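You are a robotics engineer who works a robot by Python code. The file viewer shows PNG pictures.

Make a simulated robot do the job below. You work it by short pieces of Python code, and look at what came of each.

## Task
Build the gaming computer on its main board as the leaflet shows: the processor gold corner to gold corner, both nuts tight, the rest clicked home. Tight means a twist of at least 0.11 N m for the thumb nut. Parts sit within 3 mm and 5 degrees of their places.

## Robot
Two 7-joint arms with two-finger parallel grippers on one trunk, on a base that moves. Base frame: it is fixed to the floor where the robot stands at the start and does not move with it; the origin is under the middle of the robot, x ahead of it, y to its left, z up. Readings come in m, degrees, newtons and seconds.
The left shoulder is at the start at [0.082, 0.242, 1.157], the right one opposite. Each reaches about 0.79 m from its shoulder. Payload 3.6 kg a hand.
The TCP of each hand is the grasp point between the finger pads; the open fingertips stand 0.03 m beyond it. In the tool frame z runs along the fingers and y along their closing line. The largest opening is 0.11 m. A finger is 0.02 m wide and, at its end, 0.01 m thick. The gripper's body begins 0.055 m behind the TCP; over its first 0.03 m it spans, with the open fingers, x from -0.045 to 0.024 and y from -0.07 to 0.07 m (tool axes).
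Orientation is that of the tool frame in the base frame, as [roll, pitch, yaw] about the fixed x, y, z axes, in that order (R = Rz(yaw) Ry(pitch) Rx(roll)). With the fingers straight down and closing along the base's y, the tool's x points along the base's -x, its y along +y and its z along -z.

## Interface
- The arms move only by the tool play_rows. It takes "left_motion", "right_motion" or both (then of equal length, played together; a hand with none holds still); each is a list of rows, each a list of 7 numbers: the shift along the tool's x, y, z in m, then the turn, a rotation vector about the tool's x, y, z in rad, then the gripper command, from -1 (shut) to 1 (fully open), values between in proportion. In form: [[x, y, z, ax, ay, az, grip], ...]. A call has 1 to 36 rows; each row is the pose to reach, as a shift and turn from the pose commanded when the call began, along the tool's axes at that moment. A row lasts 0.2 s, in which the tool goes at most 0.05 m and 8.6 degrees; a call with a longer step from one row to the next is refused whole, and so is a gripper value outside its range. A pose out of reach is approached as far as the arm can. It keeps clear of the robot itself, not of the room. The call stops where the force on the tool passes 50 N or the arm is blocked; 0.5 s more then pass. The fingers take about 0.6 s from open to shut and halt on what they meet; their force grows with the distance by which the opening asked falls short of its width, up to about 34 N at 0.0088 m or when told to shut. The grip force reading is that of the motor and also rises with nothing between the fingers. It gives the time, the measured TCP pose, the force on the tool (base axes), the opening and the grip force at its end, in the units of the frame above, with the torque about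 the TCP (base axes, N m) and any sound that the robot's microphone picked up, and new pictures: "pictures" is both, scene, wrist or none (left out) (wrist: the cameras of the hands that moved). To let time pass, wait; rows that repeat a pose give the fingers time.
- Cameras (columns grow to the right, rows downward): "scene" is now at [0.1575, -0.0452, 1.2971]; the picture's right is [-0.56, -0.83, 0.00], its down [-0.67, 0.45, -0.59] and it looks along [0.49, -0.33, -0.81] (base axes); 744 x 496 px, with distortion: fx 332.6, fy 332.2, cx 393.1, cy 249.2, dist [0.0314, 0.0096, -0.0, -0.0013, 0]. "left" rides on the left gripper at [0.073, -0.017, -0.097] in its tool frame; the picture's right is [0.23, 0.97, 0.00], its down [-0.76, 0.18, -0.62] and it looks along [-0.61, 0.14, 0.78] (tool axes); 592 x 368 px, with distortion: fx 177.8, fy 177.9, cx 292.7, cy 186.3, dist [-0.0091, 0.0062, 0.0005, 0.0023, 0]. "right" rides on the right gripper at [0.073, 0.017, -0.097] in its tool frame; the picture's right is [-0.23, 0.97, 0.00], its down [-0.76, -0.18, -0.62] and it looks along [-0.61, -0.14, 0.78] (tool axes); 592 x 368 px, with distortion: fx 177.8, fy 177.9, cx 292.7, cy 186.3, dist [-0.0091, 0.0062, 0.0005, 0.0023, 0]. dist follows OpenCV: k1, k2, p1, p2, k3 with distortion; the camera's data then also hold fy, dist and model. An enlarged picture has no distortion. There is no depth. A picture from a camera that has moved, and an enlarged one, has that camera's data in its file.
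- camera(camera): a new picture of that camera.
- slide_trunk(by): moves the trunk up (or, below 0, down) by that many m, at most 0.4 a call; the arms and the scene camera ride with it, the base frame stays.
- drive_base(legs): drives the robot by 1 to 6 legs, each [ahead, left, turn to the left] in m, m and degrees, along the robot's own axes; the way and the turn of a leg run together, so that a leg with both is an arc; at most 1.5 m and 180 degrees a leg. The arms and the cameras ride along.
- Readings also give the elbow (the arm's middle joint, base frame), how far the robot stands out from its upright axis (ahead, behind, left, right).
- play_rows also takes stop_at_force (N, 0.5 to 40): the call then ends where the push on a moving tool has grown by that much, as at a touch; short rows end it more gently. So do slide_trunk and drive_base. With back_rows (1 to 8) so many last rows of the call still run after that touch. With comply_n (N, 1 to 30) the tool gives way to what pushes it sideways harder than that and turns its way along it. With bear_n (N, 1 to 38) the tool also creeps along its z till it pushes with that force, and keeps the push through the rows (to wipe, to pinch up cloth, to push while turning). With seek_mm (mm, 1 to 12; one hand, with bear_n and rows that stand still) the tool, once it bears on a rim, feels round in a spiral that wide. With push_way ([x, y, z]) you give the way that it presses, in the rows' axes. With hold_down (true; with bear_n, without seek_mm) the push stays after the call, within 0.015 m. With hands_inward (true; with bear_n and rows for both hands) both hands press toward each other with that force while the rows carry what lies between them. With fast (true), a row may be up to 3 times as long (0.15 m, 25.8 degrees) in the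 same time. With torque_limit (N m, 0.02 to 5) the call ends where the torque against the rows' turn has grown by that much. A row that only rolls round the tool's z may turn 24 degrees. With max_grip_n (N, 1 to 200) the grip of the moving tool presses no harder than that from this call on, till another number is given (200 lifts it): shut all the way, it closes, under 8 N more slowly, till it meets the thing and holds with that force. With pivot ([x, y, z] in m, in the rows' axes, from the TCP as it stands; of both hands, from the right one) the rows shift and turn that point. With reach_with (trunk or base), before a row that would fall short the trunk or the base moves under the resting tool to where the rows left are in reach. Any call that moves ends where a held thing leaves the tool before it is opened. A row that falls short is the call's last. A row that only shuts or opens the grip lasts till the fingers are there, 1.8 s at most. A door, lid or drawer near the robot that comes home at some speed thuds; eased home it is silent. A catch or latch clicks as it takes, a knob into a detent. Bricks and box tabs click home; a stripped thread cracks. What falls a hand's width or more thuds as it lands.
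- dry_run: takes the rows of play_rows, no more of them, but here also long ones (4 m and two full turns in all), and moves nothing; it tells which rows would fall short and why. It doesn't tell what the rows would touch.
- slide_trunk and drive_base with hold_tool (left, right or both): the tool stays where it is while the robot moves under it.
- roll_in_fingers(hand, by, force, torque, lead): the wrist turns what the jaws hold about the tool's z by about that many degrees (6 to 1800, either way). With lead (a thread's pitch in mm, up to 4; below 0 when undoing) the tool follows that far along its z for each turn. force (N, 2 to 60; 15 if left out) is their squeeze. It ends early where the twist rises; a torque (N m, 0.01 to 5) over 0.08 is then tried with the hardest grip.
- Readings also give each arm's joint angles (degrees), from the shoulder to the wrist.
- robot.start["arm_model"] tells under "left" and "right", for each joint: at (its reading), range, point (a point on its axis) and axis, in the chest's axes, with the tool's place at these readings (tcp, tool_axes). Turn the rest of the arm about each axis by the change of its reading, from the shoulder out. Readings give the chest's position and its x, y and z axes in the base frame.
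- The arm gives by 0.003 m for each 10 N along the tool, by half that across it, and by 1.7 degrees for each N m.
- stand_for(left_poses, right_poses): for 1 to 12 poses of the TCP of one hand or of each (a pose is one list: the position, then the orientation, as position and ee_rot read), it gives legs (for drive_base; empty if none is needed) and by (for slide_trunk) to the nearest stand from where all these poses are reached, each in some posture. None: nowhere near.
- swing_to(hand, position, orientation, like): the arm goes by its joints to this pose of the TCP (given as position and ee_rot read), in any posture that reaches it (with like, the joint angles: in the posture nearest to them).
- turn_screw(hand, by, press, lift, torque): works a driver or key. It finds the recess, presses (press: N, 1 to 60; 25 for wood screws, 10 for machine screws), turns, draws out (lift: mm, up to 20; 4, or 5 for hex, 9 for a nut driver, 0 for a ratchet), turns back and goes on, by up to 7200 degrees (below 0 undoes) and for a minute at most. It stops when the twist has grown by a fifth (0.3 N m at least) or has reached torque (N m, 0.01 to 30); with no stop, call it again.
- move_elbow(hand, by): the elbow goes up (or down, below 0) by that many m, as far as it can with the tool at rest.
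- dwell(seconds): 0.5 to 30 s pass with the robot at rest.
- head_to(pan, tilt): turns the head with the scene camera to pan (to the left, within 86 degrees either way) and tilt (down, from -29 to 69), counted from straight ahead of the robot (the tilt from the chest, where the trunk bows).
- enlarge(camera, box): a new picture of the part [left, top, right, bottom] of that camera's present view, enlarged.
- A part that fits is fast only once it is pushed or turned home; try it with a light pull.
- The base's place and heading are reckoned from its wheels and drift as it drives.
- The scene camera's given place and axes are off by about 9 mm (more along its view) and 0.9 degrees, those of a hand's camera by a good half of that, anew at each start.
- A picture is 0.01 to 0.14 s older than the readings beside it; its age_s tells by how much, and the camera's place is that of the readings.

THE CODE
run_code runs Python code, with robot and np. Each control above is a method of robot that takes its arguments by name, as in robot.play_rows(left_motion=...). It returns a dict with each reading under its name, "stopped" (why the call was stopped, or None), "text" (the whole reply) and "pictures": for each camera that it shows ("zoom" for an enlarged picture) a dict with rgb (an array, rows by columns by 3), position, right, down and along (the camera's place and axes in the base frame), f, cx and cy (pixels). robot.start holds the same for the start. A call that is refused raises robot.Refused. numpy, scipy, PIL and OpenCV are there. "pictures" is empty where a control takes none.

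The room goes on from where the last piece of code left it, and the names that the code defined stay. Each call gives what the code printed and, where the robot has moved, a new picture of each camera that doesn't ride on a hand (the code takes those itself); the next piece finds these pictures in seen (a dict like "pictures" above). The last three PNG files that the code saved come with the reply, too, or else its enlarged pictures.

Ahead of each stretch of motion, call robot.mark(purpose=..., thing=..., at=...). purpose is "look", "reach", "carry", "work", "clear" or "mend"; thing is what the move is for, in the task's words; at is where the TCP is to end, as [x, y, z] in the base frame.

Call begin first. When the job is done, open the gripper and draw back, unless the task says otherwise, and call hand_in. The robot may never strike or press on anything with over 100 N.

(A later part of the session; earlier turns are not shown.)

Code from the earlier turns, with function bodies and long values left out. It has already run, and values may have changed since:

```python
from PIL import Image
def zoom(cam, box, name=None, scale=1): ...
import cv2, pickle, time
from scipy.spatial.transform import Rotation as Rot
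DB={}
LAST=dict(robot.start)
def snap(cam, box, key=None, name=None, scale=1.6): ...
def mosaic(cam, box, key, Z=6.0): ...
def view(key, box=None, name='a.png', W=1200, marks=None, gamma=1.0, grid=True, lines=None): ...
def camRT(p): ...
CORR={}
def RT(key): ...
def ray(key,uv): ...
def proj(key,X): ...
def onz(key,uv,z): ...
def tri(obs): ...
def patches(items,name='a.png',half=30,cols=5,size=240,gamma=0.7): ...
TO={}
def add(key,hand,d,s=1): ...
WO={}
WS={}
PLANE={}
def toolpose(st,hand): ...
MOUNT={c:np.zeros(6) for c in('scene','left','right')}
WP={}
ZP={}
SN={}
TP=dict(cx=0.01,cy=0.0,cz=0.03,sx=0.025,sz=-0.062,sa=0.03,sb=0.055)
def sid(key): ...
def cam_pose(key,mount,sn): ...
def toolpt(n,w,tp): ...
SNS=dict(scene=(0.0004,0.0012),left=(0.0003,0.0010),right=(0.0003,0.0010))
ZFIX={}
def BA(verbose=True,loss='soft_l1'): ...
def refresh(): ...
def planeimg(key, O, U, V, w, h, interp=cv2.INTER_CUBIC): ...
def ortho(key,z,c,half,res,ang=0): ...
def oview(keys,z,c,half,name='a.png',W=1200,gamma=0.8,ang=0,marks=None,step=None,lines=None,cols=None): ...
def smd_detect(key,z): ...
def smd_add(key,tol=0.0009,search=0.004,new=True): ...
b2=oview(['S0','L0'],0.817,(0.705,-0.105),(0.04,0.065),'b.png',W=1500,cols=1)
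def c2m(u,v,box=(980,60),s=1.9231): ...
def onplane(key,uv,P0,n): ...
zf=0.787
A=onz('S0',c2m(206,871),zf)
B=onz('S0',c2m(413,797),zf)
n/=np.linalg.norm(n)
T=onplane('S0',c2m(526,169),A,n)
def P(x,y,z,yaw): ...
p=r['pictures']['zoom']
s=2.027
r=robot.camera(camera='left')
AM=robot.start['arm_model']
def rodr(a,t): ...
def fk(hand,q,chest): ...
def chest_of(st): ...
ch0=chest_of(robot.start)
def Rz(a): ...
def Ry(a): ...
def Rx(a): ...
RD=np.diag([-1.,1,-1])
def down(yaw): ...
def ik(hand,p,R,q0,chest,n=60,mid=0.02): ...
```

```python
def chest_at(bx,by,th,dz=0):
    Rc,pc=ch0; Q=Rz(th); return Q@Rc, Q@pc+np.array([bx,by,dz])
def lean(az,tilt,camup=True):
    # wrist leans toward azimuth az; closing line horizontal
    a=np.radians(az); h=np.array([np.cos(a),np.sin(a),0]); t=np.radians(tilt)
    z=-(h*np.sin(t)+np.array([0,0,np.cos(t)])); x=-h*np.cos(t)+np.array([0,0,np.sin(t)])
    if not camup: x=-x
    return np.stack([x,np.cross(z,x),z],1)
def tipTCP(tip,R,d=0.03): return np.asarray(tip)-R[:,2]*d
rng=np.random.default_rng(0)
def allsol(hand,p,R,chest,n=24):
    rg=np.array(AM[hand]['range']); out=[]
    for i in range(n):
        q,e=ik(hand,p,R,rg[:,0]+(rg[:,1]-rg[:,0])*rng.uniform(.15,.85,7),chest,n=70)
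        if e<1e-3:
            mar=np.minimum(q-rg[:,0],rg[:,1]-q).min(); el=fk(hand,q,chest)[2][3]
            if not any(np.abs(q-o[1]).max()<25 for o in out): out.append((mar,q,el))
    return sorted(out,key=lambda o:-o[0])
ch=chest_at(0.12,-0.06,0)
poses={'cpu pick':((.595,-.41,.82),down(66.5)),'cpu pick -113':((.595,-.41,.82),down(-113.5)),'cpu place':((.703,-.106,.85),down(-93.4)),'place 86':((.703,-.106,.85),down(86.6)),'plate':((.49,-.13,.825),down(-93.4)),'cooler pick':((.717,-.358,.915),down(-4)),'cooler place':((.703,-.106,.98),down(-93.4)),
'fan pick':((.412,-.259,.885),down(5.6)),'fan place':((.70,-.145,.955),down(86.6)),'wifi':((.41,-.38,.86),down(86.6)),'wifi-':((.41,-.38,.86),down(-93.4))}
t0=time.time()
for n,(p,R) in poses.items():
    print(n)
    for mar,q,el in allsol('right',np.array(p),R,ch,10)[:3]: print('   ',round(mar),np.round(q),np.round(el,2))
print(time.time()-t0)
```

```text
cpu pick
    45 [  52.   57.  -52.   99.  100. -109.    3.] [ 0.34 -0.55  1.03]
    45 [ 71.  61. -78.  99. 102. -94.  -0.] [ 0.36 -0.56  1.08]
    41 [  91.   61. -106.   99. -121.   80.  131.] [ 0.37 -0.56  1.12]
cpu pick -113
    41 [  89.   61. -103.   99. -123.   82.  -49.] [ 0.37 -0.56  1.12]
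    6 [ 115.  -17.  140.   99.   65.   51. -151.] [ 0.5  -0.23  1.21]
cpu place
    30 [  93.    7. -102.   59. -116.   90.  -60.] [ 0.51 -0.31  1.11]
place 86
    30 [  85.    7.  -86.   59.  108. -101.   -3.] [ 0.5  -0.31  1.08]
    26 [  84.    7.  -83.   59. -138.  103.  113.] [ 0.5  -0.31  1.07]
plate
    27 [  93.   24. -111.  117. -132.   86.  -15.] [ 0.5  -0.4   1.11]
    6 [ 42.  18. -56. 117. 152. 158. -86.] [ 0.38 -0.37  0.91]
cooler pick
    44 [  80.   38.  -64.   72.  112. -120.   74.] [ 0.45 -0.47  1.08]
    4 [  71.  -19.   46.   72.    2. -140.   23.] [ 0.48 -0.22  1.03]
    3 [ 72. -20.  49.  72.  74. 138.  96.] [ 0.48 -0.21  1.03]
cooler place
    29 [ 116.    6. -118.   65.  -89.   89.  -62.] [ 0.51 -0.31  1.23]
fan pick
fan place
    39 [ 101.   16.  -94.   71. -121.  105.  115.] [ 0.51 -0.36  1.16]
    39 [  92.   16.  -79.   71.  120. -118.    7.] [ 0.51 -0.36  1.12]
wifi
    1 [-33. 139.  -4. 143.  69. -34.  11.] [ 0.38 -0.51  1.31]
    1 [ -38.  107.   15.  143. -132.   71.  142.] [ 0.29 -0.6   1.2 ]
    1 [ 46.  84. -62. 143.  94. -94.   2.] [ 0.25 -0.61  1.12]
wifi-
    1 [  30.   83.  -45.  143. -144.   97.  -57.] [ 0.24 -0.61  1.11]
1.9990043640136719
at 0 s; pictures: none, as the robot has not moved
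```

```python
ch=chest_at(0.105,-0.04,0)
for hand,tip,azs in(('left',(.706,-.056,.843),(170,130,90,75)),('right',(.700,-.156,.843),(-75,-90,-130,-170))):
  for az in azs:
    R=lean(az,50); p=tipTCP(tip,R)
    print(hand,az)
    for mar,q,el in allsol(hand,p,R,ch,16)[:4]: print('   ',round(mar),np.round(q),np.round(el,2))
for hand,tip,azs in(('left',(.435,-.028,.797),(130,90,60)),('right',(.432,-.088,.797),(-30,-60,-130))):
  for az in azs:
    R=lean(az,50); p=tipTCP(tip,R)
    print('pick',hand,az)
    for mar,q,el in allsol(hand,p,R,ch,16)[:4]: print('   ',round(mar),np.round(q),np.round(el,2))
```

```text
left 170
    36 [ 64.  13. -78.  93.  35. -88. -84.] [0.44 0.25 0.98]
    18 [ 35.  -5. -39.  93. 142.  86.   6.] [0.34 0.15 0.89]
left 130
    22 [  78.   27.  -91.   91. -142.   38.   20.] [0.46 0.32 1.05]
    16 [  60.   24.  -65.   91. -148.   54.   -5.] [0.42 0.3  0.97]
    6 [ 32. -17.  -5.  91.  45. -91. 166.] [0.33 0.11 0.89]
    3 [ 112.   10. -144.   91.  158.   18.  133.] [0.5  0.24 1.2 ]
left 90
    41 [ 80.  18. -86.  58. -73.  60. -88.] [0.47 0.27 1.05]
    37 [  66.   14.  -55.   58. -108.   78.  -88.] [0.45 0.25 1.  ]
    33 [ 61.  10. -42.  58. 107. -86. 139.] [0.44 0.23 0.98]
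left 75
    26 [  78.    4.  -69.   28.  -93.   92. -120.] [0.48 0.19 1.05]
    22 [  72.   -1.  -37.   28.  114. -103.  121.] [0.47 0.18 1.03]
    1 [  88.  -22.  110.   29.  -25. -110.   96.] [0.48 0.11 1.08]
right -75
    38 [  78.   22.  -77.   40.  -85.   97. -127.] [ 0.47 -0.37  1.05]
    37 [  68.   16.  -38.   40.  127. -114.  123.] [ 0.46 -0.35  1.01]
    9 [  97.   17. -138.   40. -152.  -85.   89.] [ 0.49 -0.35  1.12]
    9 [  90.  -14.  113.   40.  -22. -127.   91.] [ 0.49 -0.23  1.09]
right -90
    57 [  77.   34.  -81.   63.  -74.   71. -100.] [ 0.44 -0.43  1.05]
    38 [ 63.  29. -51.  63. 126. -87. 131.] [ 0.42 -0.41  1.  ]
    35 [  92.   33. -112.   63.  -41.   60. -110.] [ 0.46 -0.43  1.11]
    3 [ 105.   24. -144.   63. -152.  -58.   81.] [ 0.48 -0.39  1.16]
right -130
    44 [  84.   46. -100.   98. -120.   24.    6.] [ 0.41 -0.49  1.09]
    39 [  64.   45.  -72.   98. -125.   40.  -11.] [ 0.39 -0.48  1.02]
    11 [  85.   46. -101.   98.   72.  -24. -161.] [ 0.41 -0.49  1.09]
    9 [  31.   -9.    9.   98.   63. -107.  163.] [ 0.33 -0.24  0.88]
right -170
    36 [  36.   22.  -41.  108.   30.  -85. -118.] [ 0.34 -0.38  0.9 ]
    36 [ 64.  37. -78. 108.  36. -78. -88.] [ 0.41 -0.44  1.  ]
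    32 [  94.   34. -115.  108.   37.  -69.  -63.] [ 0.46 -0.43  1.11]
pick left 130
    8 [-24. -13. -17. 136.  40. -84. 155.] [0.04 0.12 0.89]
    8 [  25.   40.  -71.  136.   19.  -67. -127.] [0.26 0.38 0.91]
    8 [  64.   39. -112.  136.   10.  -71.  -88.] [0.39 0.38 0.99]
pick left 90
    20 [  14.   28.  -35.  124. -144.   84.  -69.] [0.23 0.33 0.88]
    16 [  93.   38. -131.  124.   22.  -11. -136.] [0.44 0.38 1.11]
    12 [ 13.  27. -34. 124.  85. -85. 160.] [0.23 0.33 0.87]
    9 [  99.   34. -138.  124.  -15.  -11.  -95.] [0.46 0.36 1.13]
pick left 60
    37 [ 72.  38. -97. 107. 125. -55. 122.] [0.42 0.37 1.03]
    37 [  53.   37.  -73.  107. -104.   74.  -89.] [0.37 0.37 0.97]
    37 [  82.   37. -110.  107.  -71.   45.  -90.] [0.44 0.37 1.07]
    18 [  96.   30. -129.  107.  -42.   33. -105.] [0.47 0.34 1.12]
pick right -30
    47 [  76.   30.  -97.   91.  -86.   88. -125.] [ 0.45 -0.41  1.03]
    24 [  62.   29.  -77.   91.  140. -104.  118.] [ 0.42 -0.41  0.98]
pick right -60
    35 [  39.   38.  -54.  109. -114.   89.  -97.] [ 0.33 -0.45  0.94]
    35 [ 64.  45. -87. 109. -90.  63. -92.] [ 0.38 -0.48  1.02]
pick right -130
    5 [-24. -10. -11. 139.  49. -87. 154.] [ 0.04 -0.22  0.89]
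    5 [  39.   50.  -87.  139.   12.  -61. -114.] [ 0.3  -0.5   0.96]
at 0 s; pictures: none, as the robot has not moved
```

```python
def upd(r,show=True,hands=('left','right')):
    for k,v in r.items():
        if k not in('pictures','text'): LAST[k]=v
    if show:
        print('t',r.get('time_s'),'stopped:',r.get('stopped'))
        for h in hands:
            if h+'_position' in r: print(' ',h,r[h+'_position'],r[h+'_ee_rot'],'F',r[h+'_contact_force'],'T',r[h+'_wrist_torque'],'w',r[h+'_gripper_width'],r[h+'_grip_force'],'q',r.get(h+'_joint angles'))
        std=('time_s','left_','right_','trunk travel','robot x','stands out','chest ','head pan')
        for l in r['text'].split('\n'):
            if l.strip() and not l.startswith(std): print('  >>',l)
    return r
robot.mark(purpose='reach',thing='processor',at=[0.39,-0.42,1.137])
r=upd(robot.drive_base(legs=[[0.105,-0.04,0]]))
print(r['text'])
```

```text
t 2.1 stopped: None
  left [0.4531, -0.093, 1.1268] [179.9, -0.1, -180.0] F [0.0, -0.3, -0.8] T [-0.02, 0.01, 0.01] w 0.1101 0.1 q [136.4, 4.3, -95.4, 101.9, 155.1, -97.5, 122.7]
  right [0.3945, -0.4184, 1.1377] [179.9, 0.0, -179.9] F [-0.2, 0.3, 0.1] T [-0.03, 0.0, -0.01] w 0.1099 0.0 q [33.0, 144.8, -15.2, 132.0, 163.9, -84.3, 38.2]
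time_s: 2.1
left_position: [0.4531, -0.093, 1.1268]
left_ee_rot: [179.9, -0.1, -180.0]
left_contact_force: [0.0, -0.3, -0.8]
left_wrist_torque: [-0.02, 0.01, 0.01]
left_gripper_width: 0.1101
left_grip_force: 0.1
left_joint angles: [136.4, 4.3, -95.4, 101.9, 155.1, -97.5, 122.7]
left_elbow: [0.4446, 0.1949, 1.3416]
right_position: [0.3945, -0.4184, 1.1377]
right_ee_rot: [179.9, 0.0, -179.9]
right_contact_force: [-0.2, 0.3, 0.1]
right_wrist_torque: [-0.03, 0.0, -0.01]
right_gripper_width: 0.1099
right_grip_force: 0.0
right_joint angles: [33.0, 144.8, -15.2, 132.0, 163.9, -84.3, 38.2]
right_elbow: [0.1178, -0.4699, 1.3963]
trunk travel left (down, up): [-0.273, 0.49]
robot x, y, heading: [0.107, -0.0366, 0.1]
stands out: [0.416, 0.306, 0.304, 0.5]
chest position: [0.1704, -0.0403, 1.1631]
chest axes: [[0.9848, -0.0006, -0.1734], [0.0006, 1.0, 0.0004], [0.1734, -0.0005, 0.9848]]
head pan, tilt: [-33.9, 54.1]
at 2 s; pictures: scene
```

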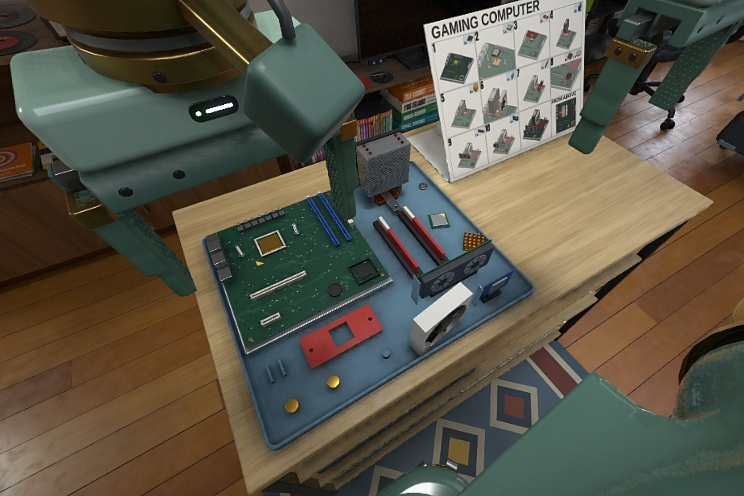

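```python
mosaic('scene',[195,120,545,455],'S1'); mosaic('left',[70,0,470,200],'L1'); mosaic('right',[240,40,520,215],'R1')
EP={0:np.zeros(3)}; EPOCH_T=[0.05]   # pictures before this time belong to epoch 0
def epoch(key):
    t=sid(key); e=int(np.searchsorted(EPOCH_T,t)); return e
def ep_apply(RC,e):
    if e is None: return RC
    R,C=RC; Q=rodr([0,0,1],e[2]); o=np.array([0.6,-0.2,0])
    return R@Q.T, Q@(C-o)+o+np.array([e[0],e[1],0])
def refresh():
    for k,p in DB.items():
        CORR[k]=ep_apply(cam_pose(k,MOUNT[p['cam']],SN.get((sid(k),p['cam']))),EP.get(epoch(k)))
from scipy.optimize._numdiff import approx_derivative, group_columns
def BA(verbose=True,nshow=6):
    names=[n for n in WO if len(WO[n])>=2]
    keys=sorted({k for n in names for k in WO[n]}|{k[0] for k in TO})
    sts=sorted({(sid(k),DB[k]['cam']) for k in keys}|{(sid(k[0]),k[1]) for k in TO})
    planes=sorted({PLANE[n] for n in names if n in PLANE})
    idx={};x0=[]
    def reg(k,v):
        idx[k]=np.arange(len(x0),len(x0)+len(v)); x0.extend(v)
    for c in MOUNT: reg(('m',c),MOUNT[c])
    for e in EP: reg(('e',e),EP[e])
    for s in sts: reg(('s',s),SN.get(s,np.zeros(6)))
    tk=list(TP); reg('tp',[TP[k] for k in tk])
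    for n in names:
        if n not in WP: WP[n]=tri(WO[n])[0]
    for g in planes: reg(('z',g),[ZP.get(g,np.median([WP[n][2] for n in names if PLANE.get(n)==g]))])
    PI=np.zeros((len(names),3),int)
    for i,n in enumerate(names):
        reg(('p',n),WP[n][:2] if n in PLANE else WP[n])
        PI[i]=list(idx[('p',n)])+([idx[('z',PLANE[n])][0]] if n in PLANE else [])
    x0=np.array(x0)
    byk={k:[i for i,n in enumerate(names) if k in WO[n]] for k in keys}
    uvk={k:np.array([WO[names[i]][k] for i in byk[k]]).reshape(-1,2) for k in keys}
    sgk={k:np.array([WS.get(names[i],1.) for i in byk[k]]) for k in keys}
    tpo=[(k,toolpose(DB[k[0]]['state'],k[1])) for k in TO]
    tp0=np.array([.01,0,.03,.025,-.062,.03,.055]); tps=np.array([.0004,.0006,.0004,.01,.01,.01,.01])
    def res(x,dep=None):
        out=[]; P=x[PI]; cams={}
        for k in keys:
            p=DB[k]; cm=p['cam']; cams[k]=cam_pose(k,x[idx[('m',cm)]],x[idx[('s',(sid(k),cm))]])
            if not byk[k]: continue
            ei=idx.get(('e',epoch(k))); R,C=ep_apply(cams[k],None if ei is None else x[ei])
            q=(P[byk[k]]-C)@R.T
            e=(q[:,:2]/q[:,2:]*p['f']+[p['cx'],p['cy']]-uvk[k])/sgk[k][:,None]; out.append(e.ravel())
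            if dep is not None:
                for i in byk[k]:
                    d=np.r_[idx[('m',cm)],idx[('s',(sid(k),cm))],PI[i],[] if ei is None else ei].astype(int); dep+= [((names[i],k),d)]*2
        tp=dict(zip(tk,x[idx['tp']]))
        for k,(Rt,t) in tpo:
            p=DB[k[0]]; sn=x[idx[('s',(sid(k[0]),k[1]))]]
            X=t+sn[:3]+Rot.from_rotvec(sn[3:]).apply(Rt@toolpt(k[2],p['state'][k[1]+'_gripper_width'],tp))
            R,C=cams[k[0]]; q=R@(X-C)
            out.append((q[:2]/q[2]*p['f']+[p['cx'],p['cy']]-TO[k])/2.0)
            if dep is not None:
                d=np.r_[idx[('m',p['cam'])],idx[('s',(sid(k[0]),p['cam']))],idx[('s',(sid(k[0]),k[1]))],idx['tp']]; dep+=[(k,d)]*2
        for c in MOUNT:
            s=1 if c=='scene' else .6
            out.append(x[idx[('m',c)]]/(s*np.array([.008,.008,.012,.014,.014,.014])))
            if dep is not None: dep+=[(('m',c),[j]) for j in idx[('m',c)]]
        for e in EP:
            out.append(x[idx[('e',e)]]/np.array([.006,.006,.01]))
            if dep is not None: dep+=[(('e',e),[j]) for j in idx[('e',e)]]
        for s in sts:
            a,b=SNS[s[1]]; out.append(x[idx[('s',s)]]/np.array([a]*3+[b]*3))
            if dep is not None: dep+=[(('s',s),[j]) for j in idx[('s',s)]]
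        out.append((x[idx['tp']]-tp0)/tps)
        if dep is not None: dep+=[('tp',[j]) for j in idx['tp']]
        for g,(z,s) in ZFIX.items():
            if g in planes:
                out.append((x[idx[('z',g)]]-z)/s)
                if dep is not None: dep.append((('zfix',g),idx[('z',g)]))
        return np.concatenate(out)
    dep=[]; r0=res(x0,dep)
    from scipy.sparse import csr_matrix
    ri=np.concatenate([[i]*len(d) for i,(_,d) in enumerate(dep)]); ci=np.concatenate([d for _,d in dep])
    S=csr_matrix((np.ones(len(ri)),(ri,ci)),shape=(len(r0),len(x0))); S.data[:]=1
    groups=group_columns(S); x=x0.copy()
    for it in range(25):
        r=res(x); J=approx_derivative(res,x,method='2-point',abs_step=1e-7,sparsity=(S,groups),f0=r)
        w=1/np.sqrt(1+(r/2.0)**2) if it>1 else np.ones_like(r)
        Jw=J.multiply(w[:,None]).tocsr(); H=(J.T@Jw).toarray(); g=Jw.T@r
        dx=-np.linalg.solve(H+1e-3*np.eye(len(x)),g); x=x+dx
        if it>3 and np.abs(dx).max()<5e-6: break
    r=res(x); cov=np.linalg.inv(H); sd=np.sqrt(np.diag(cov))
    for c in MOUNT: MOUNT[c]=x[idx[('m',c)]]
    for e in EP: EP[e]=x[idx[('e',e)]]
    for s in sts: SN[s]=x[idx[('s',s)]]
    TP.update(zip(tk,x[idx['tp']]))
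    for g in planes: ZP[g]=x[idx[('z',g)]][0]
    for i,n in enumerate(names): WP[n]=x[PI[i]]
    refresh()
    if verbose:
        print('rms %.3f'%np.sqrt(np.mean(r**2)),'n',len(r),'it',it,'EP',{e:(np.round(v[:2]*1e3,2),round(np.degrees(v[2]),3)) for e,v in EP.items()})
        for c in MOUNT: print(c,np.round(MOUNT[c][:3]*1e3,2),np.round(np.degrees(MOUNT[c][3:]),3),'sd',np.round(sd[idx[('m',c)]][:3]*1e3,2),np.round(np.degrees(sd[idx[('m',c)]][3:]),3))
        print({k:round(float(v)*1e3,2) for k,v in TP.items()})
        print({g:(round(float(ZP[g]),4),round(float(sd[idx[('z',g)]][0])*1e3,2)) for g in planes})
        for s in sts[-nshow:]: print(s,np.round(SN[s][:3]*1e3,2),np.round(np.degrees(SN[s][3:]),3))
        bad=np.argsort(-np.abs(r))[:6]; print([(dep[i][0],round(float(r[i]),1)) for i in bad])
refresh()
for k in('S1','L1','R1'): smd_add(k,tol=0.0012,search=0.008)
BA()
view('S1',name='a.png');view('L1',name='b.png');view('R1',name='c.png')
```

```text
S1 found 97 matched 96 shift mm [-1.83  0.2 ]
L1 found 96 matched 76 shift mm [-0.8  0.1]
R1 found 50 matched 44 shift mm [-1.8  -0.04]
rms 0.250 n 976 it 4 EP {0: (array([ 2.14, -0.27]), np.float64(0.053))}
scene [-13.42  -5.08   8.87] [-0.699 -0.609  0.306] sd [0.6  0.53 0.67] [0.078 0.096 0.067]
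left [ 5.15  4.68 10.06] [-0.612  0.123 -0.352] sd [0.11 0.32 0.54] [0.091 0.058 0.047]
right [ 0.99  1.64 -2.48] [-0.004 -0.285  0.539] sd [0.14 0.33 0.56] [0.079 0.052 0.05 ]
{'cx': 9.61, 'cy': 0.6, 'cz': 30.01, 'sx': 23.04, 'sz': -63.72, 'sa': 25.2, 'sb': 45.9}
{'fan': (0.879, 0.93), 'nut': (0.8064, 1.14), 'pl': (0.7989, 1.54), 'scr': (0.8131, 1.3), 'smd': (0.8121, 0.8)}
(0.0, 'left') [ 0.07 -0.03  0.02] [-0.028  0.018  0.015]
(0.0, 'right') [-0.14  0.13 -0.45] [-0.001  0.042  0.005]
(0.0, 'scene') [ 0.14 -0.18  0.  ] [0.012 0.006 0.003]
(2.1, 'left') [0.08 0.   0.56] [-0.017 -0.033  0.001]
(2.1, 'right') [-0.02 -0.11 -0.08] [-0.014 -0.015  0.014]
(2.1, 'scene') [-0.11  0.2  -0.  ] [-0.018 -0.008 -0.004]
[(('s', (2.1, 'left')), 1.9), (('m', 'scene'), -1.7), (('S0', 'left', 'c+-'), 1.5), (('s', (0.0, 'right')), -1.5), (('m', 'left'), 1.4), (('m', 'left'), -1.3)]
a.png box [0, 0, 2083, 1998] scale 0.5005
b.png box [0, 0, 2406, 1208] scale 0.4988
c.png box [0, 0, 1669, 1061] scale 0.7190
at 2 s; pictures: a.png, b.png, c.png
```

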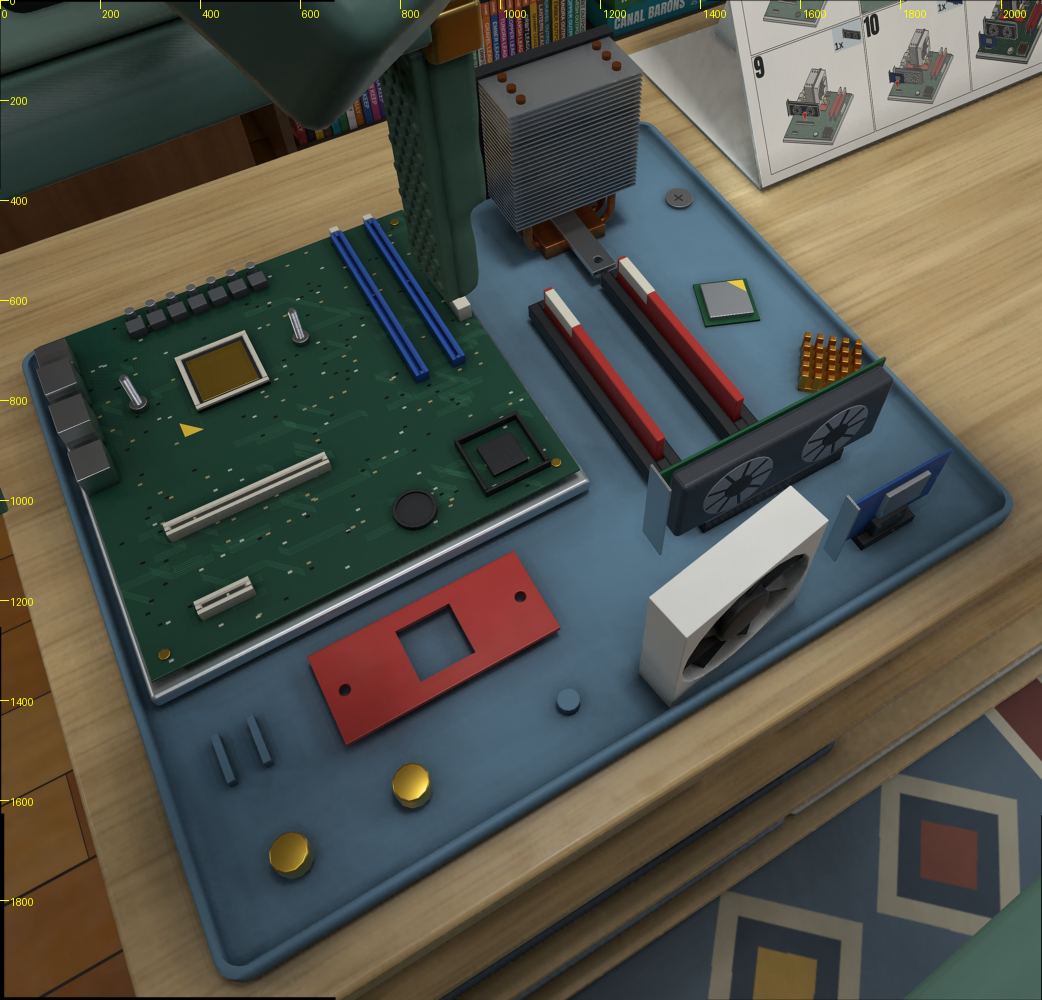

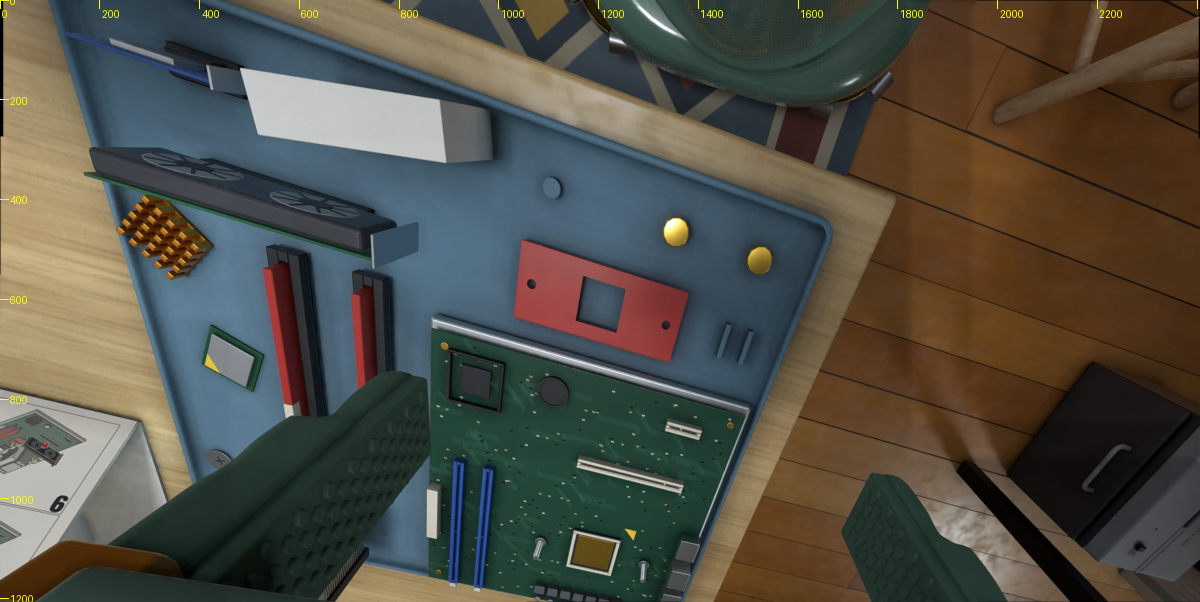

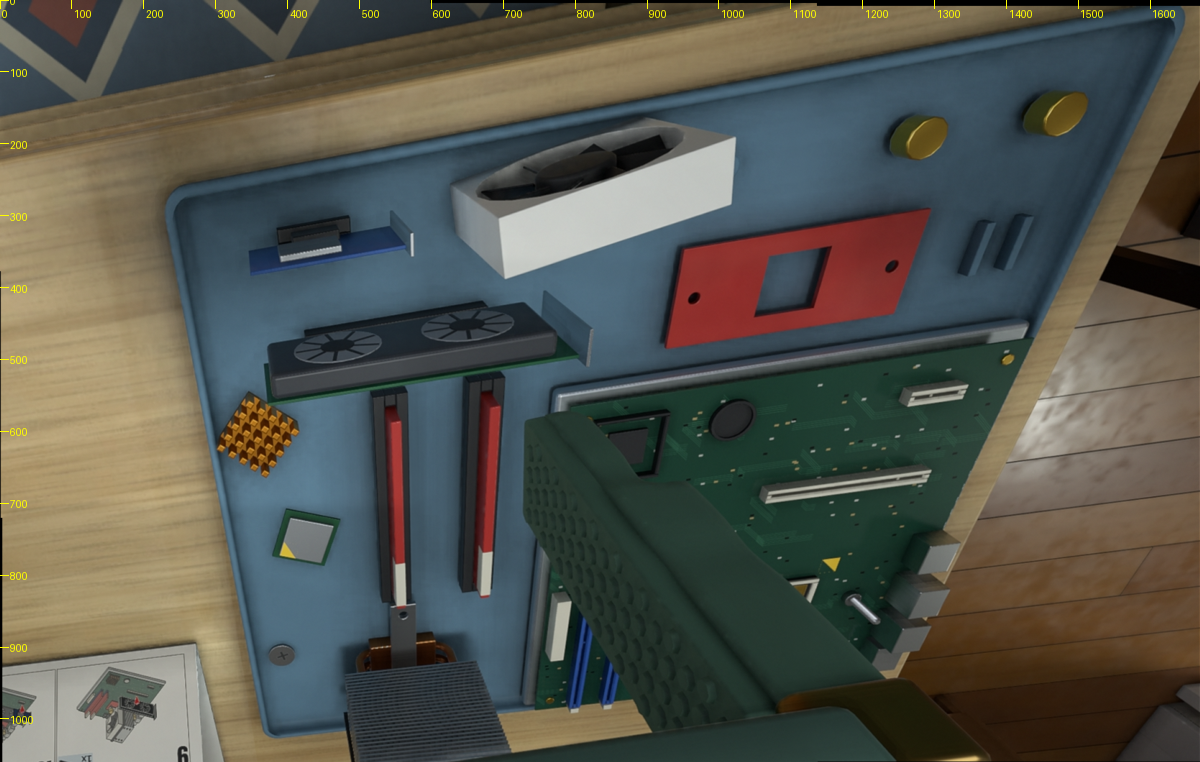

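```python
def sq(c,hx,hy,ang,z=None):
    a=np.radians(ang); ex=np.array([np.cos(a),np.sin(a),0]); ey=np.array([-np.sin(a),np.cos(a),0]); c=np.array([c[0],c[1],c[2] if z is None else z])
    return np.array([c+ex*hx*i+ey*hy*j for i,j in((1,1),(1,-1),(-1,-1),(-1,1),(1,1))])
b1=oview(['S1','R1','L1','S0','R0'],0.7935,(0.595,-0.41),0.028,'a.png',W=1500,cols=3)
b2=oview(['S1','L1'],0.817,(0.705,-0.106),(0.034,0.06),'b.png',W=1500,cols=1)
# board angle from screws
b3=oview(['S1','L1','R1'],0.812,(0.66,-0.132),(0.14,0.14),'c.png',W=1800,cols=3)
```

```text
a.png mm/px 0.1120 cell 500 500 centre [ 0.595 -0.41 ]
b.png mm/px 0.1360 cell 882 500 centre [ 0.705 -0.106]
c.png mm/px 0.4667 cell 600 600 centre [ 0.66  -0.132]
at 2 s; pictures: a.png, b.png, c.png
```

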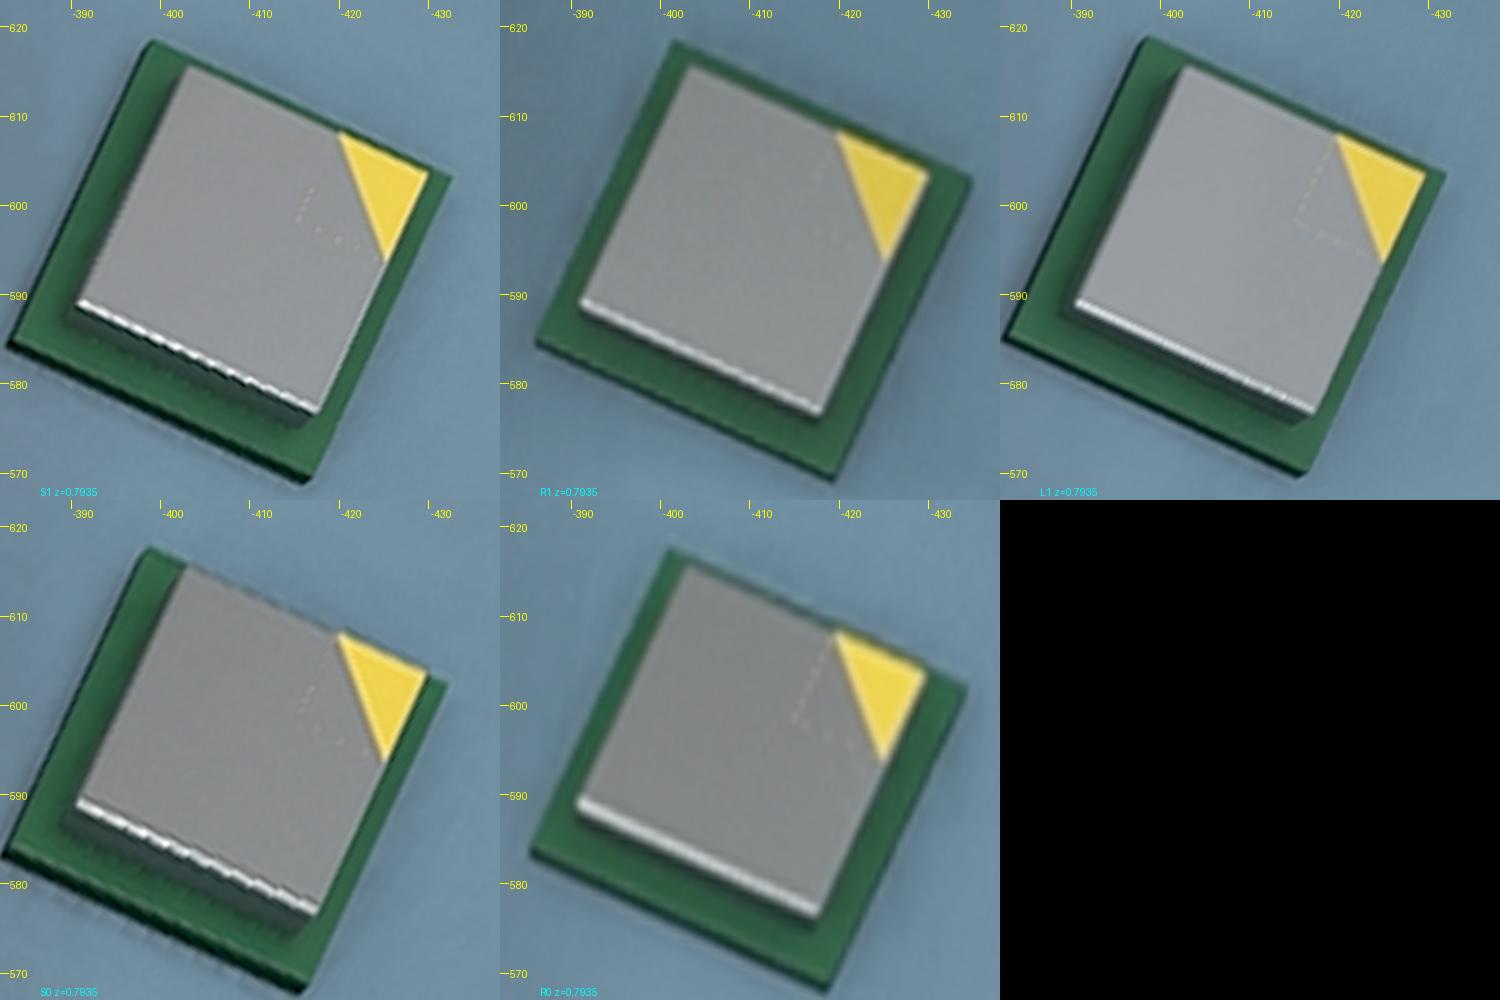

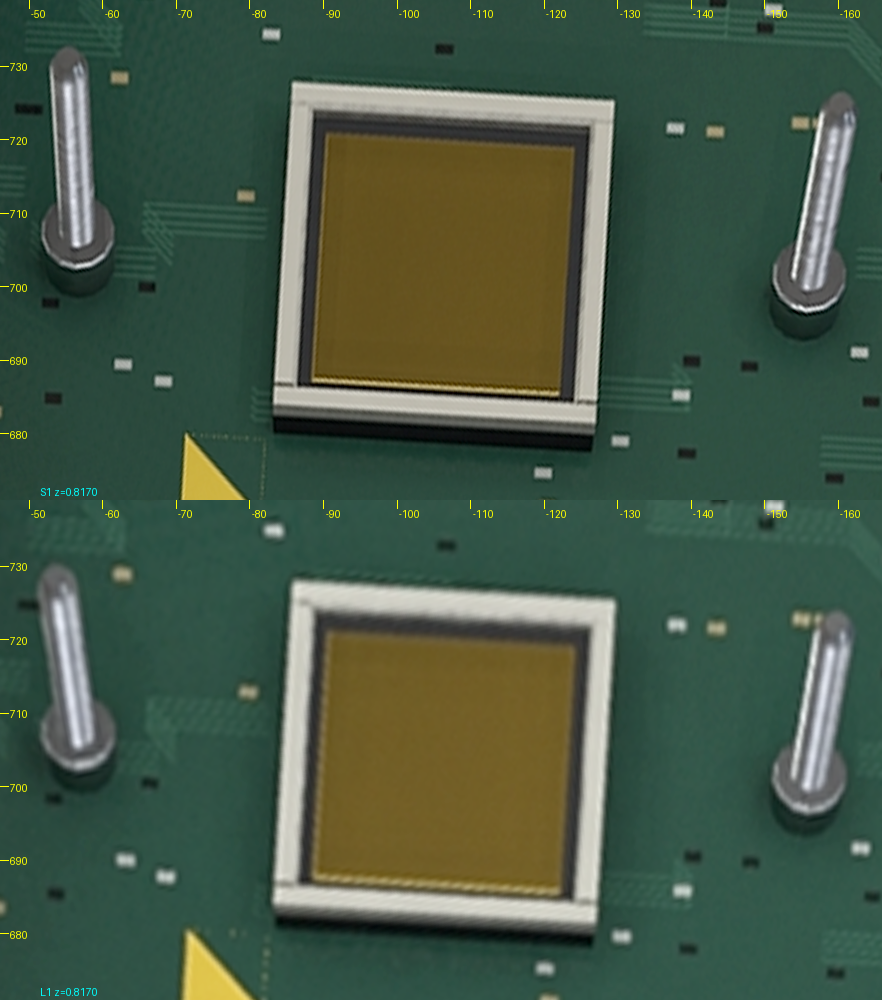

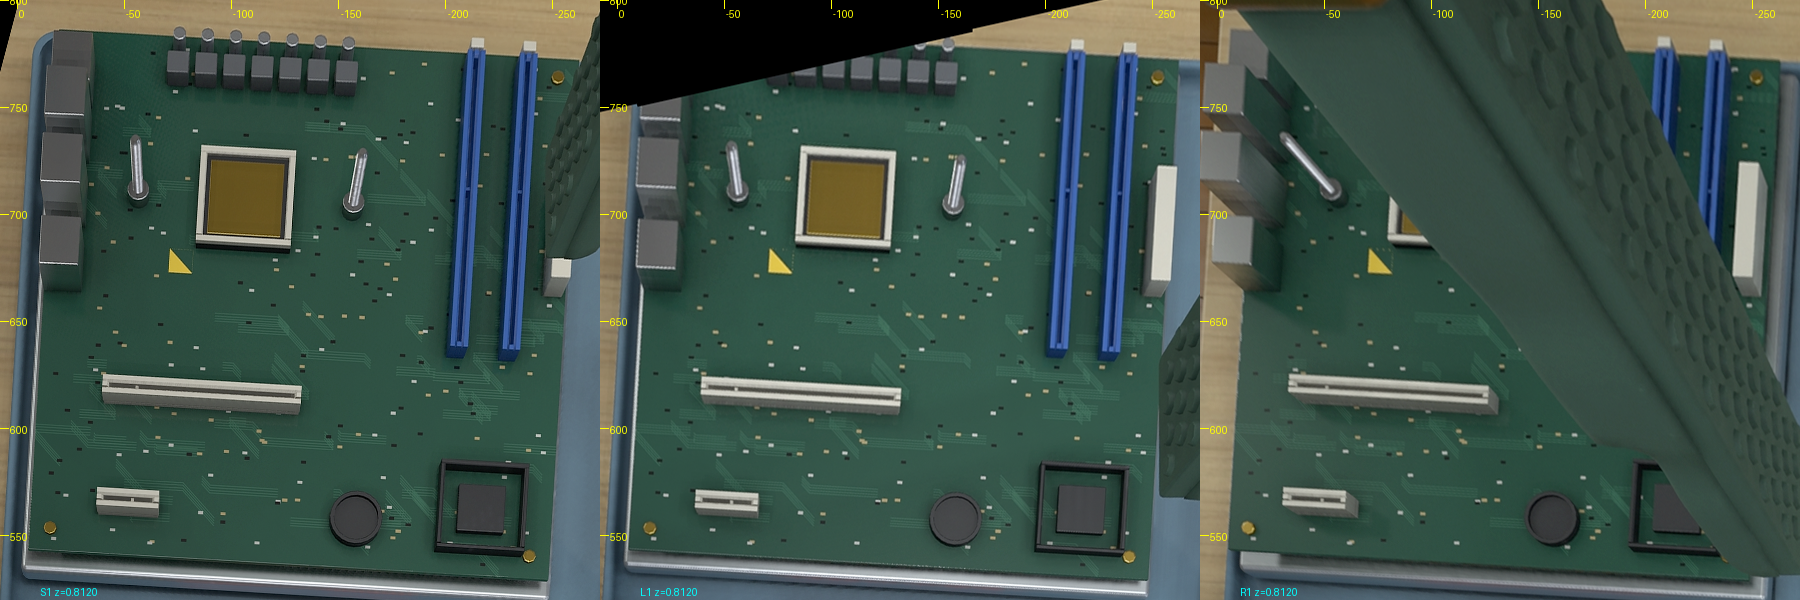

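```python
def G(w): return float(np.clip(w/0.055-1,-1,1))
GR={'left':1.0,'right':1.0}
def pose(hand,st=None):
    st=st or LAST
    R,p=toolpose(st,hand); return p,R
def dense(p0,R0,g0,wps,v=0.04,w=7.5,N=20):
    # wps: dicts with p,R,g,(v),(w),(n)
    P=[np.array(p0)];Q=[Rot.from_matrix(R0).as_quat()];Gs=[g0]
    p,R,g=np.array(p0,float),R0,g0
    for wp in wps:
        p1=np.array(wp.get('p',p),float);R1=wp.get('R',R);g1=wp.get('g',g)
        rv=Rot.from_matrix(R1@R.T).as_rotvec()
        n=wp.get('n') or max(np.linalg.norm(p1-p)/wp.get('v',v),np.degrees(np.linalg.norm(rv))/wp.get('w',w),abs(g1-g)/0.6,0.05)
        m=max(1,int(round(n*N)))
        for t in np.arange(1,m+1)/m:
            P.append(p+(p1-p)*t); q=(Rot.from_rotvec(rv*t)*Rot.from_matrix(R)).as_quat()
            Q.append(q if q@Q[-1]>0 else -q); Gs.append(g+(g1-g)*t)
        p,R,g=p1,R1,g1
    return np.hstack([np.array(P),np.array(Q),np.array(Gs)[:,None]])
def smooth(D,blend=2.5,N=20):
    L=max(1,int(blend*N)); k=np.ones(L)/L
    Dp=np.vstack([np.repeat(D[:1],L-1,0),D,np.repeat(D[-1:],L-1,0)])
    return np.stack([np.convolve(Dp[:,i],k,'valid') for i in range(D.shape[1])],1)
def sample(D,n):
    t=np.linspace(0,len(D)-1,n+1)[1:]
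    return np.stack([np.interp(t,np.arange(len(D)),D[:,i]) for i in range(D.shape[1])],1)
def torows(S,p0,R0):
    rows=[];prev=np.zeros(3)
    for s in S:
        rv=Rot.from_matrix(R0.T@Rot.from_quat(s[3:7]).as_matrix()).as_rotvec(); a=np.linalg.norm(rv)
        if a>1e-6:
            alt=rv*(a-2*np.pi)/a
            if np.linalg.norm(alt-prev)<np.linalg.norm(rv-prev): rv=alt
        prev=rv; rows.append([float(x) for x in np.r_[R0.T@(s[:3]-p0),rv,np.clip(s[7],-1,1)]])
    return rows
PLAN={}
def plan(blend=2.5,v=0.04,w=7.5,hold=0,frm=None,**hands):
    Ds={};st={}
    for h,wps in hands.items():
        st[h]=(frm or {}).get(h) or pose(h)
        Ds[h]=smooth(dense(*st[h],GR[h],wps,v,w),blend)
    n=max(int(np.ceil((len(D)-1)/20)) for D in Ds.values())
    out={}
    for h,D in Ds.items():
        S=sample(D,n); S=np.vstack([S]+[S[-1:]]*hold); PLAN[h]=S; out[h+'_motion']=torows(S,*st[h])
    return out
def play(m,show=True,**kw):
    r=robot.play_rows(**m,**kw)
    for k,rows in m.items(): GR[k.split('_')[0]]=rows[-1][6]
    return upd(r,show,[k.split('_')[0] for k in m])
def dry(m):
    r=robot.dry_run(**m); print('rows',len(list(m.values())[0]),'|',r['text']); return r
def err(h,p,R):
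    a,B=pose(h); print('  err mm',np.round((a-np.asarray(p))*1e3,2),'deg',np.round(np.degrees(Rot.from_matrix(B@R.T).as_rotvec()),2))
BANG=-3.46
cpu=np.array([0.5962,-0.4103,0.7935]); cpu_yaw=-24.1
m=plan(right=[dict(p=[0.57,-0.411,0.96],R=down(cpu_yaw),g=G(0.040)),dict(p=[cpu[0],cpu[1],0.90],v=0.035),dict(p=[cpu[0],cpu[1],0.848],v=0.025)])
dry(m)
m2=plan(right=[dict(p=[cpu[0],cpu[1],0.848],R=down(cpu_yaw),n=3),dict(p=[0.59,-0.39,0.93],R=down(0),n=2),dict(p=[0.62,-0.25,0.95],R=down(88),n=3),dict(p=[0.7045,-0.1065,0.92],R=down(176.5),n=3),dict(p=[0.7045,-0.1065,0.845],n=2)],blend=0.05)
dry(m2)
```

```text
rows 13 | every row is in reach
rows 13 | right hand would fall short: row 9, 10, 11, 12, 13 (row 9: joint 1, 2 at its end (1 is at the shoulder); short by 0.016 m and 7.0 degrees; another posture of the arm reaches the last pose; with reach_with the robot looks for a place from which the rows are in reach)
at 2 s; pictures: scene
```

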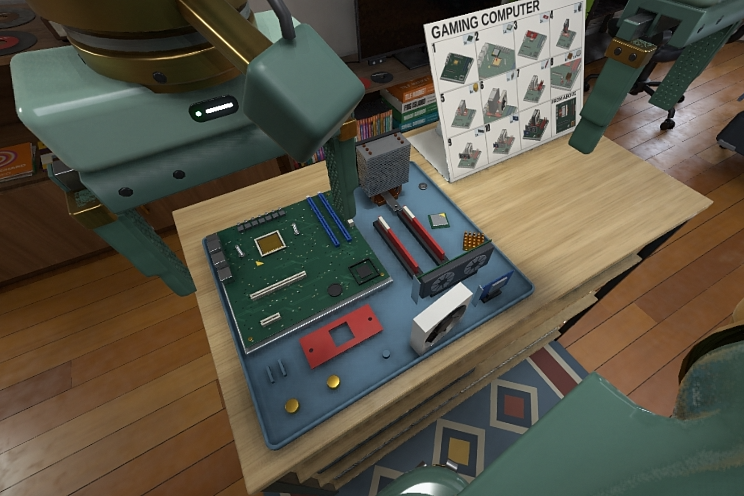

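```python
CH=chest_of(LAST)
def track(hand,S,q0,chest=None,mid=0.0,show=True,every=1):
    chest=chest or chest_of(LAST); q=np.array(q0,float); out=[]
    for i,s in enumerate(S):
        q,e=ik(hand,s[:3],Rot.from_quat(s[3:7]).as_matrix(),q,chest,n=30,mid=mid); out.append(q)
        if show and (i%every==0 or i==len(S)-1): print(i+1,np.round(s[:3],3),np.round(q),'e %.1f'%(e*1e3),np.round(fk(hand,q,chest)[2][3],2))
    return np.array(out)
wps=[dict(p=[cpu[0],cpu[1],0.848],R=down(cpu_yaw)),dict(p=[0.59,-0.39,0.93],R=down(0)),dict(p=[0.62,-0.25,0.95],R=down(88)),dict(p=[0.7045,-0.1065,0.92],R=down(176.5)),dict(p=[0.7045,-0.1065,0.845])]
plan(right=wps); track('right',PLAN['right'],LAST['right_joint angles'],every=4)
print()
for mar,q,el in allsol('right',np.array([0.57,-0.411,0.96]),down(cpu_yaw),CH,30)[:8]: print('   ',round(mar),np.round(q),np.round(el,2))
```

```text
1 [ 0.399 -0.418  1.131] [ 31. 144. -14. 132. 163. -83.  39.] e 0.0 [ 0.13 -0.47  1.4 ]
5 [ 0.48  -0.415  1.014] [ -1. 139.  -7. 126. 141. -58.  51.] e 0.0 [ 0.26 -0.49  1.38]
9 [ 0.571 -0.411  0.884] [-39. 142.   7. 105. 134. -42.  58.] e 0.0 [ 0.4  -0.47  1.3 ]
13 [ 0.591 -0.391  0.918] [-38. 141.  15. 103. 136. -52.  45.] e 0.0 [ 0.39 -0.47  1.3 ]
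17 [ 0.599 -0.346  0.936] [-40. 142.  25. 104. 134. -59.  25.] e 0.0 [ 0.4  -0.47  1.3 ]
21 [ 0.61  -0.298  0.943] [-45. 144.  35. 103. 133. -65.   5.] e 0.0 [ 0.42 -0.45  1.29]
25 [ 0.621 -0.251  0.949] [-53. 146.  48.  99. 131. -73. -15.] e 0.9 [ 0.44 -0.44  1.26]
29 [ 0.648 -0.202  0.94 ] [-65. 146.  65.  90. 127. -86. -37.] e 39.3 [ 0.46 -0.43  1.22]
33 [ 0.677 -0.154  0.93 ] [-65. 146.  67.  82. 128. -86. -67.] e 129.5 [ 0.46 -0.43  1.22]
37 [ 0.703 -0.11   0.906] [-65. 146.  66.  75. 128. -82. -95.] e 213.8 [ 0.46 -0.43  1.22]
40 [ 0.705 -0.107  0.845] [-65. 146.  59.  75. 124. -72. -99.] e 250.5 [ 0.46 -0.44  1.21]

    36 [  83.   69.  -70.  108.  125. -118.  101.] [ 0.32 -0.56  1.12]
    25 [-36. 122.  30. 108. 128. -77.  80.] [ 0.34 -0.54  1.26]
    21 [ 106.   70.  -99.  108. -122.  105. -151.] [ 0.32 -0.56  1.17]
    20 [ -32.  127.   22.  108.  -88.   70. -143.] [ 0.34 -0.52  1.29]
at 2 s; pictures: none, as the robot has not moved
```

```python
def swingsim(hand,q1,n=10,q0=None):
    q0=np.array(LAST[hand+'_joint angles']) if q0 is None else q0
    for t in np.linspace(0,1,n+1):
        q=q0+(q1-q0)*t; p,R,pts,_=fk(hand,q,chest_of(LAST))
        print('%.1f'%t,'tcp',np.round(p,3),'z',np.round(R[:,2],2),'x',np.round(R[:,0],2),'elbow',np.round(pts[3],2),'wrist',np.round(pts[5],2))
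tgt=np.array([0.585,-0.411,0.97])
for seed in([83,69,-70,108,125,-118,101],[95,65,-85,105,115,-110,100]):
    q,e=ik('right',tgt,down(cpu_yaw),seed,CH,mid=0); print(np.round(q),e)
    swingsim('right',q)
    plan(right=wps,frm={'right':(tgt,down(cpu_yaw))}); track('right',PLAN['right'],q,every=5)
```

```text
[  85.   66.  -70.  104.  126. -120.  101.] 2.087651103509604e-06
0.0 tcp [ 0.393 -0.419  1.134] z [-0.  0. -1.] x [-1.  0.  0.] elbow [ 0.12 -0.47  1.4 ] wrist [ 0.39 -0.42  1.32]
0.1 tcp [ 0.398 -0.445  1.127] z [ 0.04  0.06 -1.  ] x [-0.99  0.1  -0.03] elbow [ 0.11 -0.5   1.36] wrist [ 0.39 -0.46  1.32]
0.2 tcp [ 0.405 -0.465  1.112] z [ 0.06  0.11 -0.99] x [-0.98  0.19 -0.04] elbow [ 0.11 -0.53  1.33] wrist [ 0.39 -0.49  1.3 ]
0.3 tcp [ 0.416 -0.481  1.092] z [ 0.07  0.16 -0.98] x [-0.96  0.27 -0.03] elbow [ 0.12 -0.56  1.29] wrist [ 0.4  -0.51  1.28]
0.4 tcp [ 0.43  -0.489  1.068] z [ 0.07  0.2  -0.98] x [-0.95  0.32 -0.01] elbow [ 0.13 -0.58  1.25] wrist [ 0.42 -0.53  1.25]
0.5 tcp [ 0.449 -0.49   1.044] z [ 0.06  0.22 -0.97] x [-0.93  0.36  0.02] elbow [ 0.15 -0.59  1.21] wrist [ 0.44 -0.53  1.23]
0.6 tcp [ 0.472 -0.484  1.02 ] z [ 0.04  0.22 -0.97] x [-0.92  0.39  0.05] elbow [ 0.18 -0.59  1.18] wrist [ 0.46 -0.53  1.21]
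0.7 tcp [ 0.498 -0.472  1.   ] z [ 0.02  0.2  -0.98] x [-0.91  0.4   0.07] elbow [ 0.22 -0.59  1.16] wrist [ 0.49 -0.51  1.19]
0.8 tcp [ 0.526 -0.455  0.984] z [-0.    0.16 -0.99] x [-0.91  0.41  0.07] elbow [ 0.26 -0.59  1.14] wrist [ 0.53 -0.49  1.17]
0.9 tcp [ 0.555 -0.435  0.974] z [-0.01  0.09 -1.  ] x [-0.91  0.41  0.05] elbow [ 0.3  -0.57  1.13] wrist [ 0.56 -0.45  1.16]
1.0 tcp [ 0.585 -0.411  0.97 ] z [ 0.  0. -1.] x [-0.91  0.41  0.  ] elbow [ 0.34 -0.56  1.13] wrist [ 0.59 -0.41  1.16]
1 [ 0.586 -0.411  0.962] [  84.   66.  -70.  104.  125. -119.  100.] e 0.0 [ 0.34 -0.56  1.12]
6 [ 0.593 -0.4    0.888] [  73.   63.  -69.  101.  112. -108.   83.] e 0.0 [ 0.34 -0.55  1.09]
11 [ 0.598 -0.351  0.936] [  78.   57.  -67.  104.  121. -120.   60.] e 0.0 [ 0.37 -0.53  1.1 ]
16 [ 0.611 -0.293  0.944] [  78.   47.  -65.  102.  123. -127.   35.] e 0.0 [ 0.41 -0.49  1.08]
21 [ 0.629 -0.235  0.947] [  77.   36.  -62.   97.  123. -134.    6.] e 0.0 [ 0.44 -0.44  1.07]
26 [ 0.664 -0.175  0.934] [  74.   21.  -55.   83.  117. -142.  -29.] e 0.0 [ 0.47 -0.37  1.04]
31 [ 0.699 -0.117  0.92 ] [  72.    4.  -46.   65.  101. -143.  -73.] e 0.0 [ 0.48 -0.28  1.03]
35 [ 0.705 -0.107  0.845] [  67.    0.  -45.   56.   81. -126.  -96.] e 0.0 [ 0.46 -0.26  1.  ]
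[  96.   67.  -85.  104.  126. -113.   97.] 6.146695386550894e-08
0.0 tcp [ 0.393 -0.419  1.134] z [-0.  0. -1.] x [-1.  0.  0.] elbow [ 0.12 -0.47  1.4 ] wrist [ 0.39 -0.42  1.32]
0.1 tcp [ 0.397 -0.447  1.126] z [ 0.05  0.07 -1.  ] x [-0.99  0.12 -0.04] elbow [ 0.1  -0.5   1.36] wrist [ 0.39 -0.46  1.32]
0.2 tcp [ 0.403 -0.469  1.11 ] z [ 0.09  0.14 -0.99] x [-0.97  0.22 -0.05] elbow [ 0.1  -0.53  1.32] wrist [ 0.39 -0.5   1.3 ]
0.3 tcp [ 0.414 -0.483  1.088] z [ 0.1   0.2  -0.97] x [-0.95  0.3  -0.04] elbow [ 0.11 -0.56  1.28] wrist [ 0.39 -0.52  1.27]
0.4 tcp [ 0.429 -0.49   1.062] z [ 0.1   0.24 -0.96] x [-0.93  0.36 -0.01] elbow [ 0.12 -0.58  1.24] wrist [ 0.41 -0.54  1.25]
0.5 tcp [ 0.448 -0.488  1.036] z [ 0.08  0.27 -0.96] x [-0.92  0.39  0.03] elbow [ 0.15 -0.59  1.21] wrist [ 0.43 -0.54  1.22]
0.6 tcp [ 0.472 -0.48   1.012] z [ 0.06  0.28 -0.96] x [-0.91  0.41  0.06] elbow [ 0.18 -0.59  1.18] wrist [ 0.46 -0.53  1.19]
0.7 tcp [ 0.498 -0.466  0.992] z [ 0.03  0.26 -0.97] x [-0.91  0.42  0.08] elbow [ 0.22 -0.59  1.16] wrist [ 0.49 -0.51  1.18]
0.8 tcp [ 0.527 -0.448  0.978] z [ 0.    0.2  -0.98] x [-0.91  0.42  0.08] elbow [ 0.26 -0.59  1.15] wrist [ 0.53 -0.49  1.16]
0.9 tcp [ 0.556 -0.429  0.97 ] z [-0.01  0.12 -0.99] x [-0.91  0.41  0.06] elbow [ 0.3  -0.58  1.14] wrist [ 0.56 -0.45  1.16]
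1.0 tcp [ 0.585 -0.411  0.97 ] z [ 0.  0. -1.] x [-0.91  0.41  0.  ] elbow [ 0.34 -0.56  1.15] wrist [ 0.59 -0.41  1.16]
1 [ 0.586 -0.411  0.962] [  95.   67.  -85.  104.  125. -111.   97.] e 0.0 [ 0.34 -0.56  1.15]
6 [ 0.593 -0.4    0.888] [  85.   64.  -85.  101.  113. -100.   80.] e 0.0 [ 0.35 -0.55  1.12]
11 [ 0.598 -0.351  0.936] [  89.   59.  -82.  104.  120. -110.   56.] e 0.0 [ 0.37 -0.53  1.13]
16 [ 0.611 -0.293  0.944] [  88.   50.  -78.  102.  122. -116.   29.] e 0.0 [ 0.41 -0.5   1.12]
21 [ 0.629 -0.235  0.947] [  86.   39.  -74.   97.  122. -121.    0.] e 0.0 [ 0.44 -0.46  1.1 ]
26 [ 0.664 -0.175  0.934] [  82.   25.  -69.   83.  117. -126.  -36.] e 0.0 [ 0.47 -0.39  1.08]
31 [ 0.699 -0.117  0.92 ] [  80.   10.  -62.   65.  107. -128.  -77.] e 0.0 [ 0.49 -0.31  1.06]
35 [ 0.705 -0.107  0.845] [  74.    5.  -61.   56.   93. -116.  -95.] e 0.0 [ 0.48 -0.28  1.03]
at 2 s; pictures: none, as the robot has not moved
```

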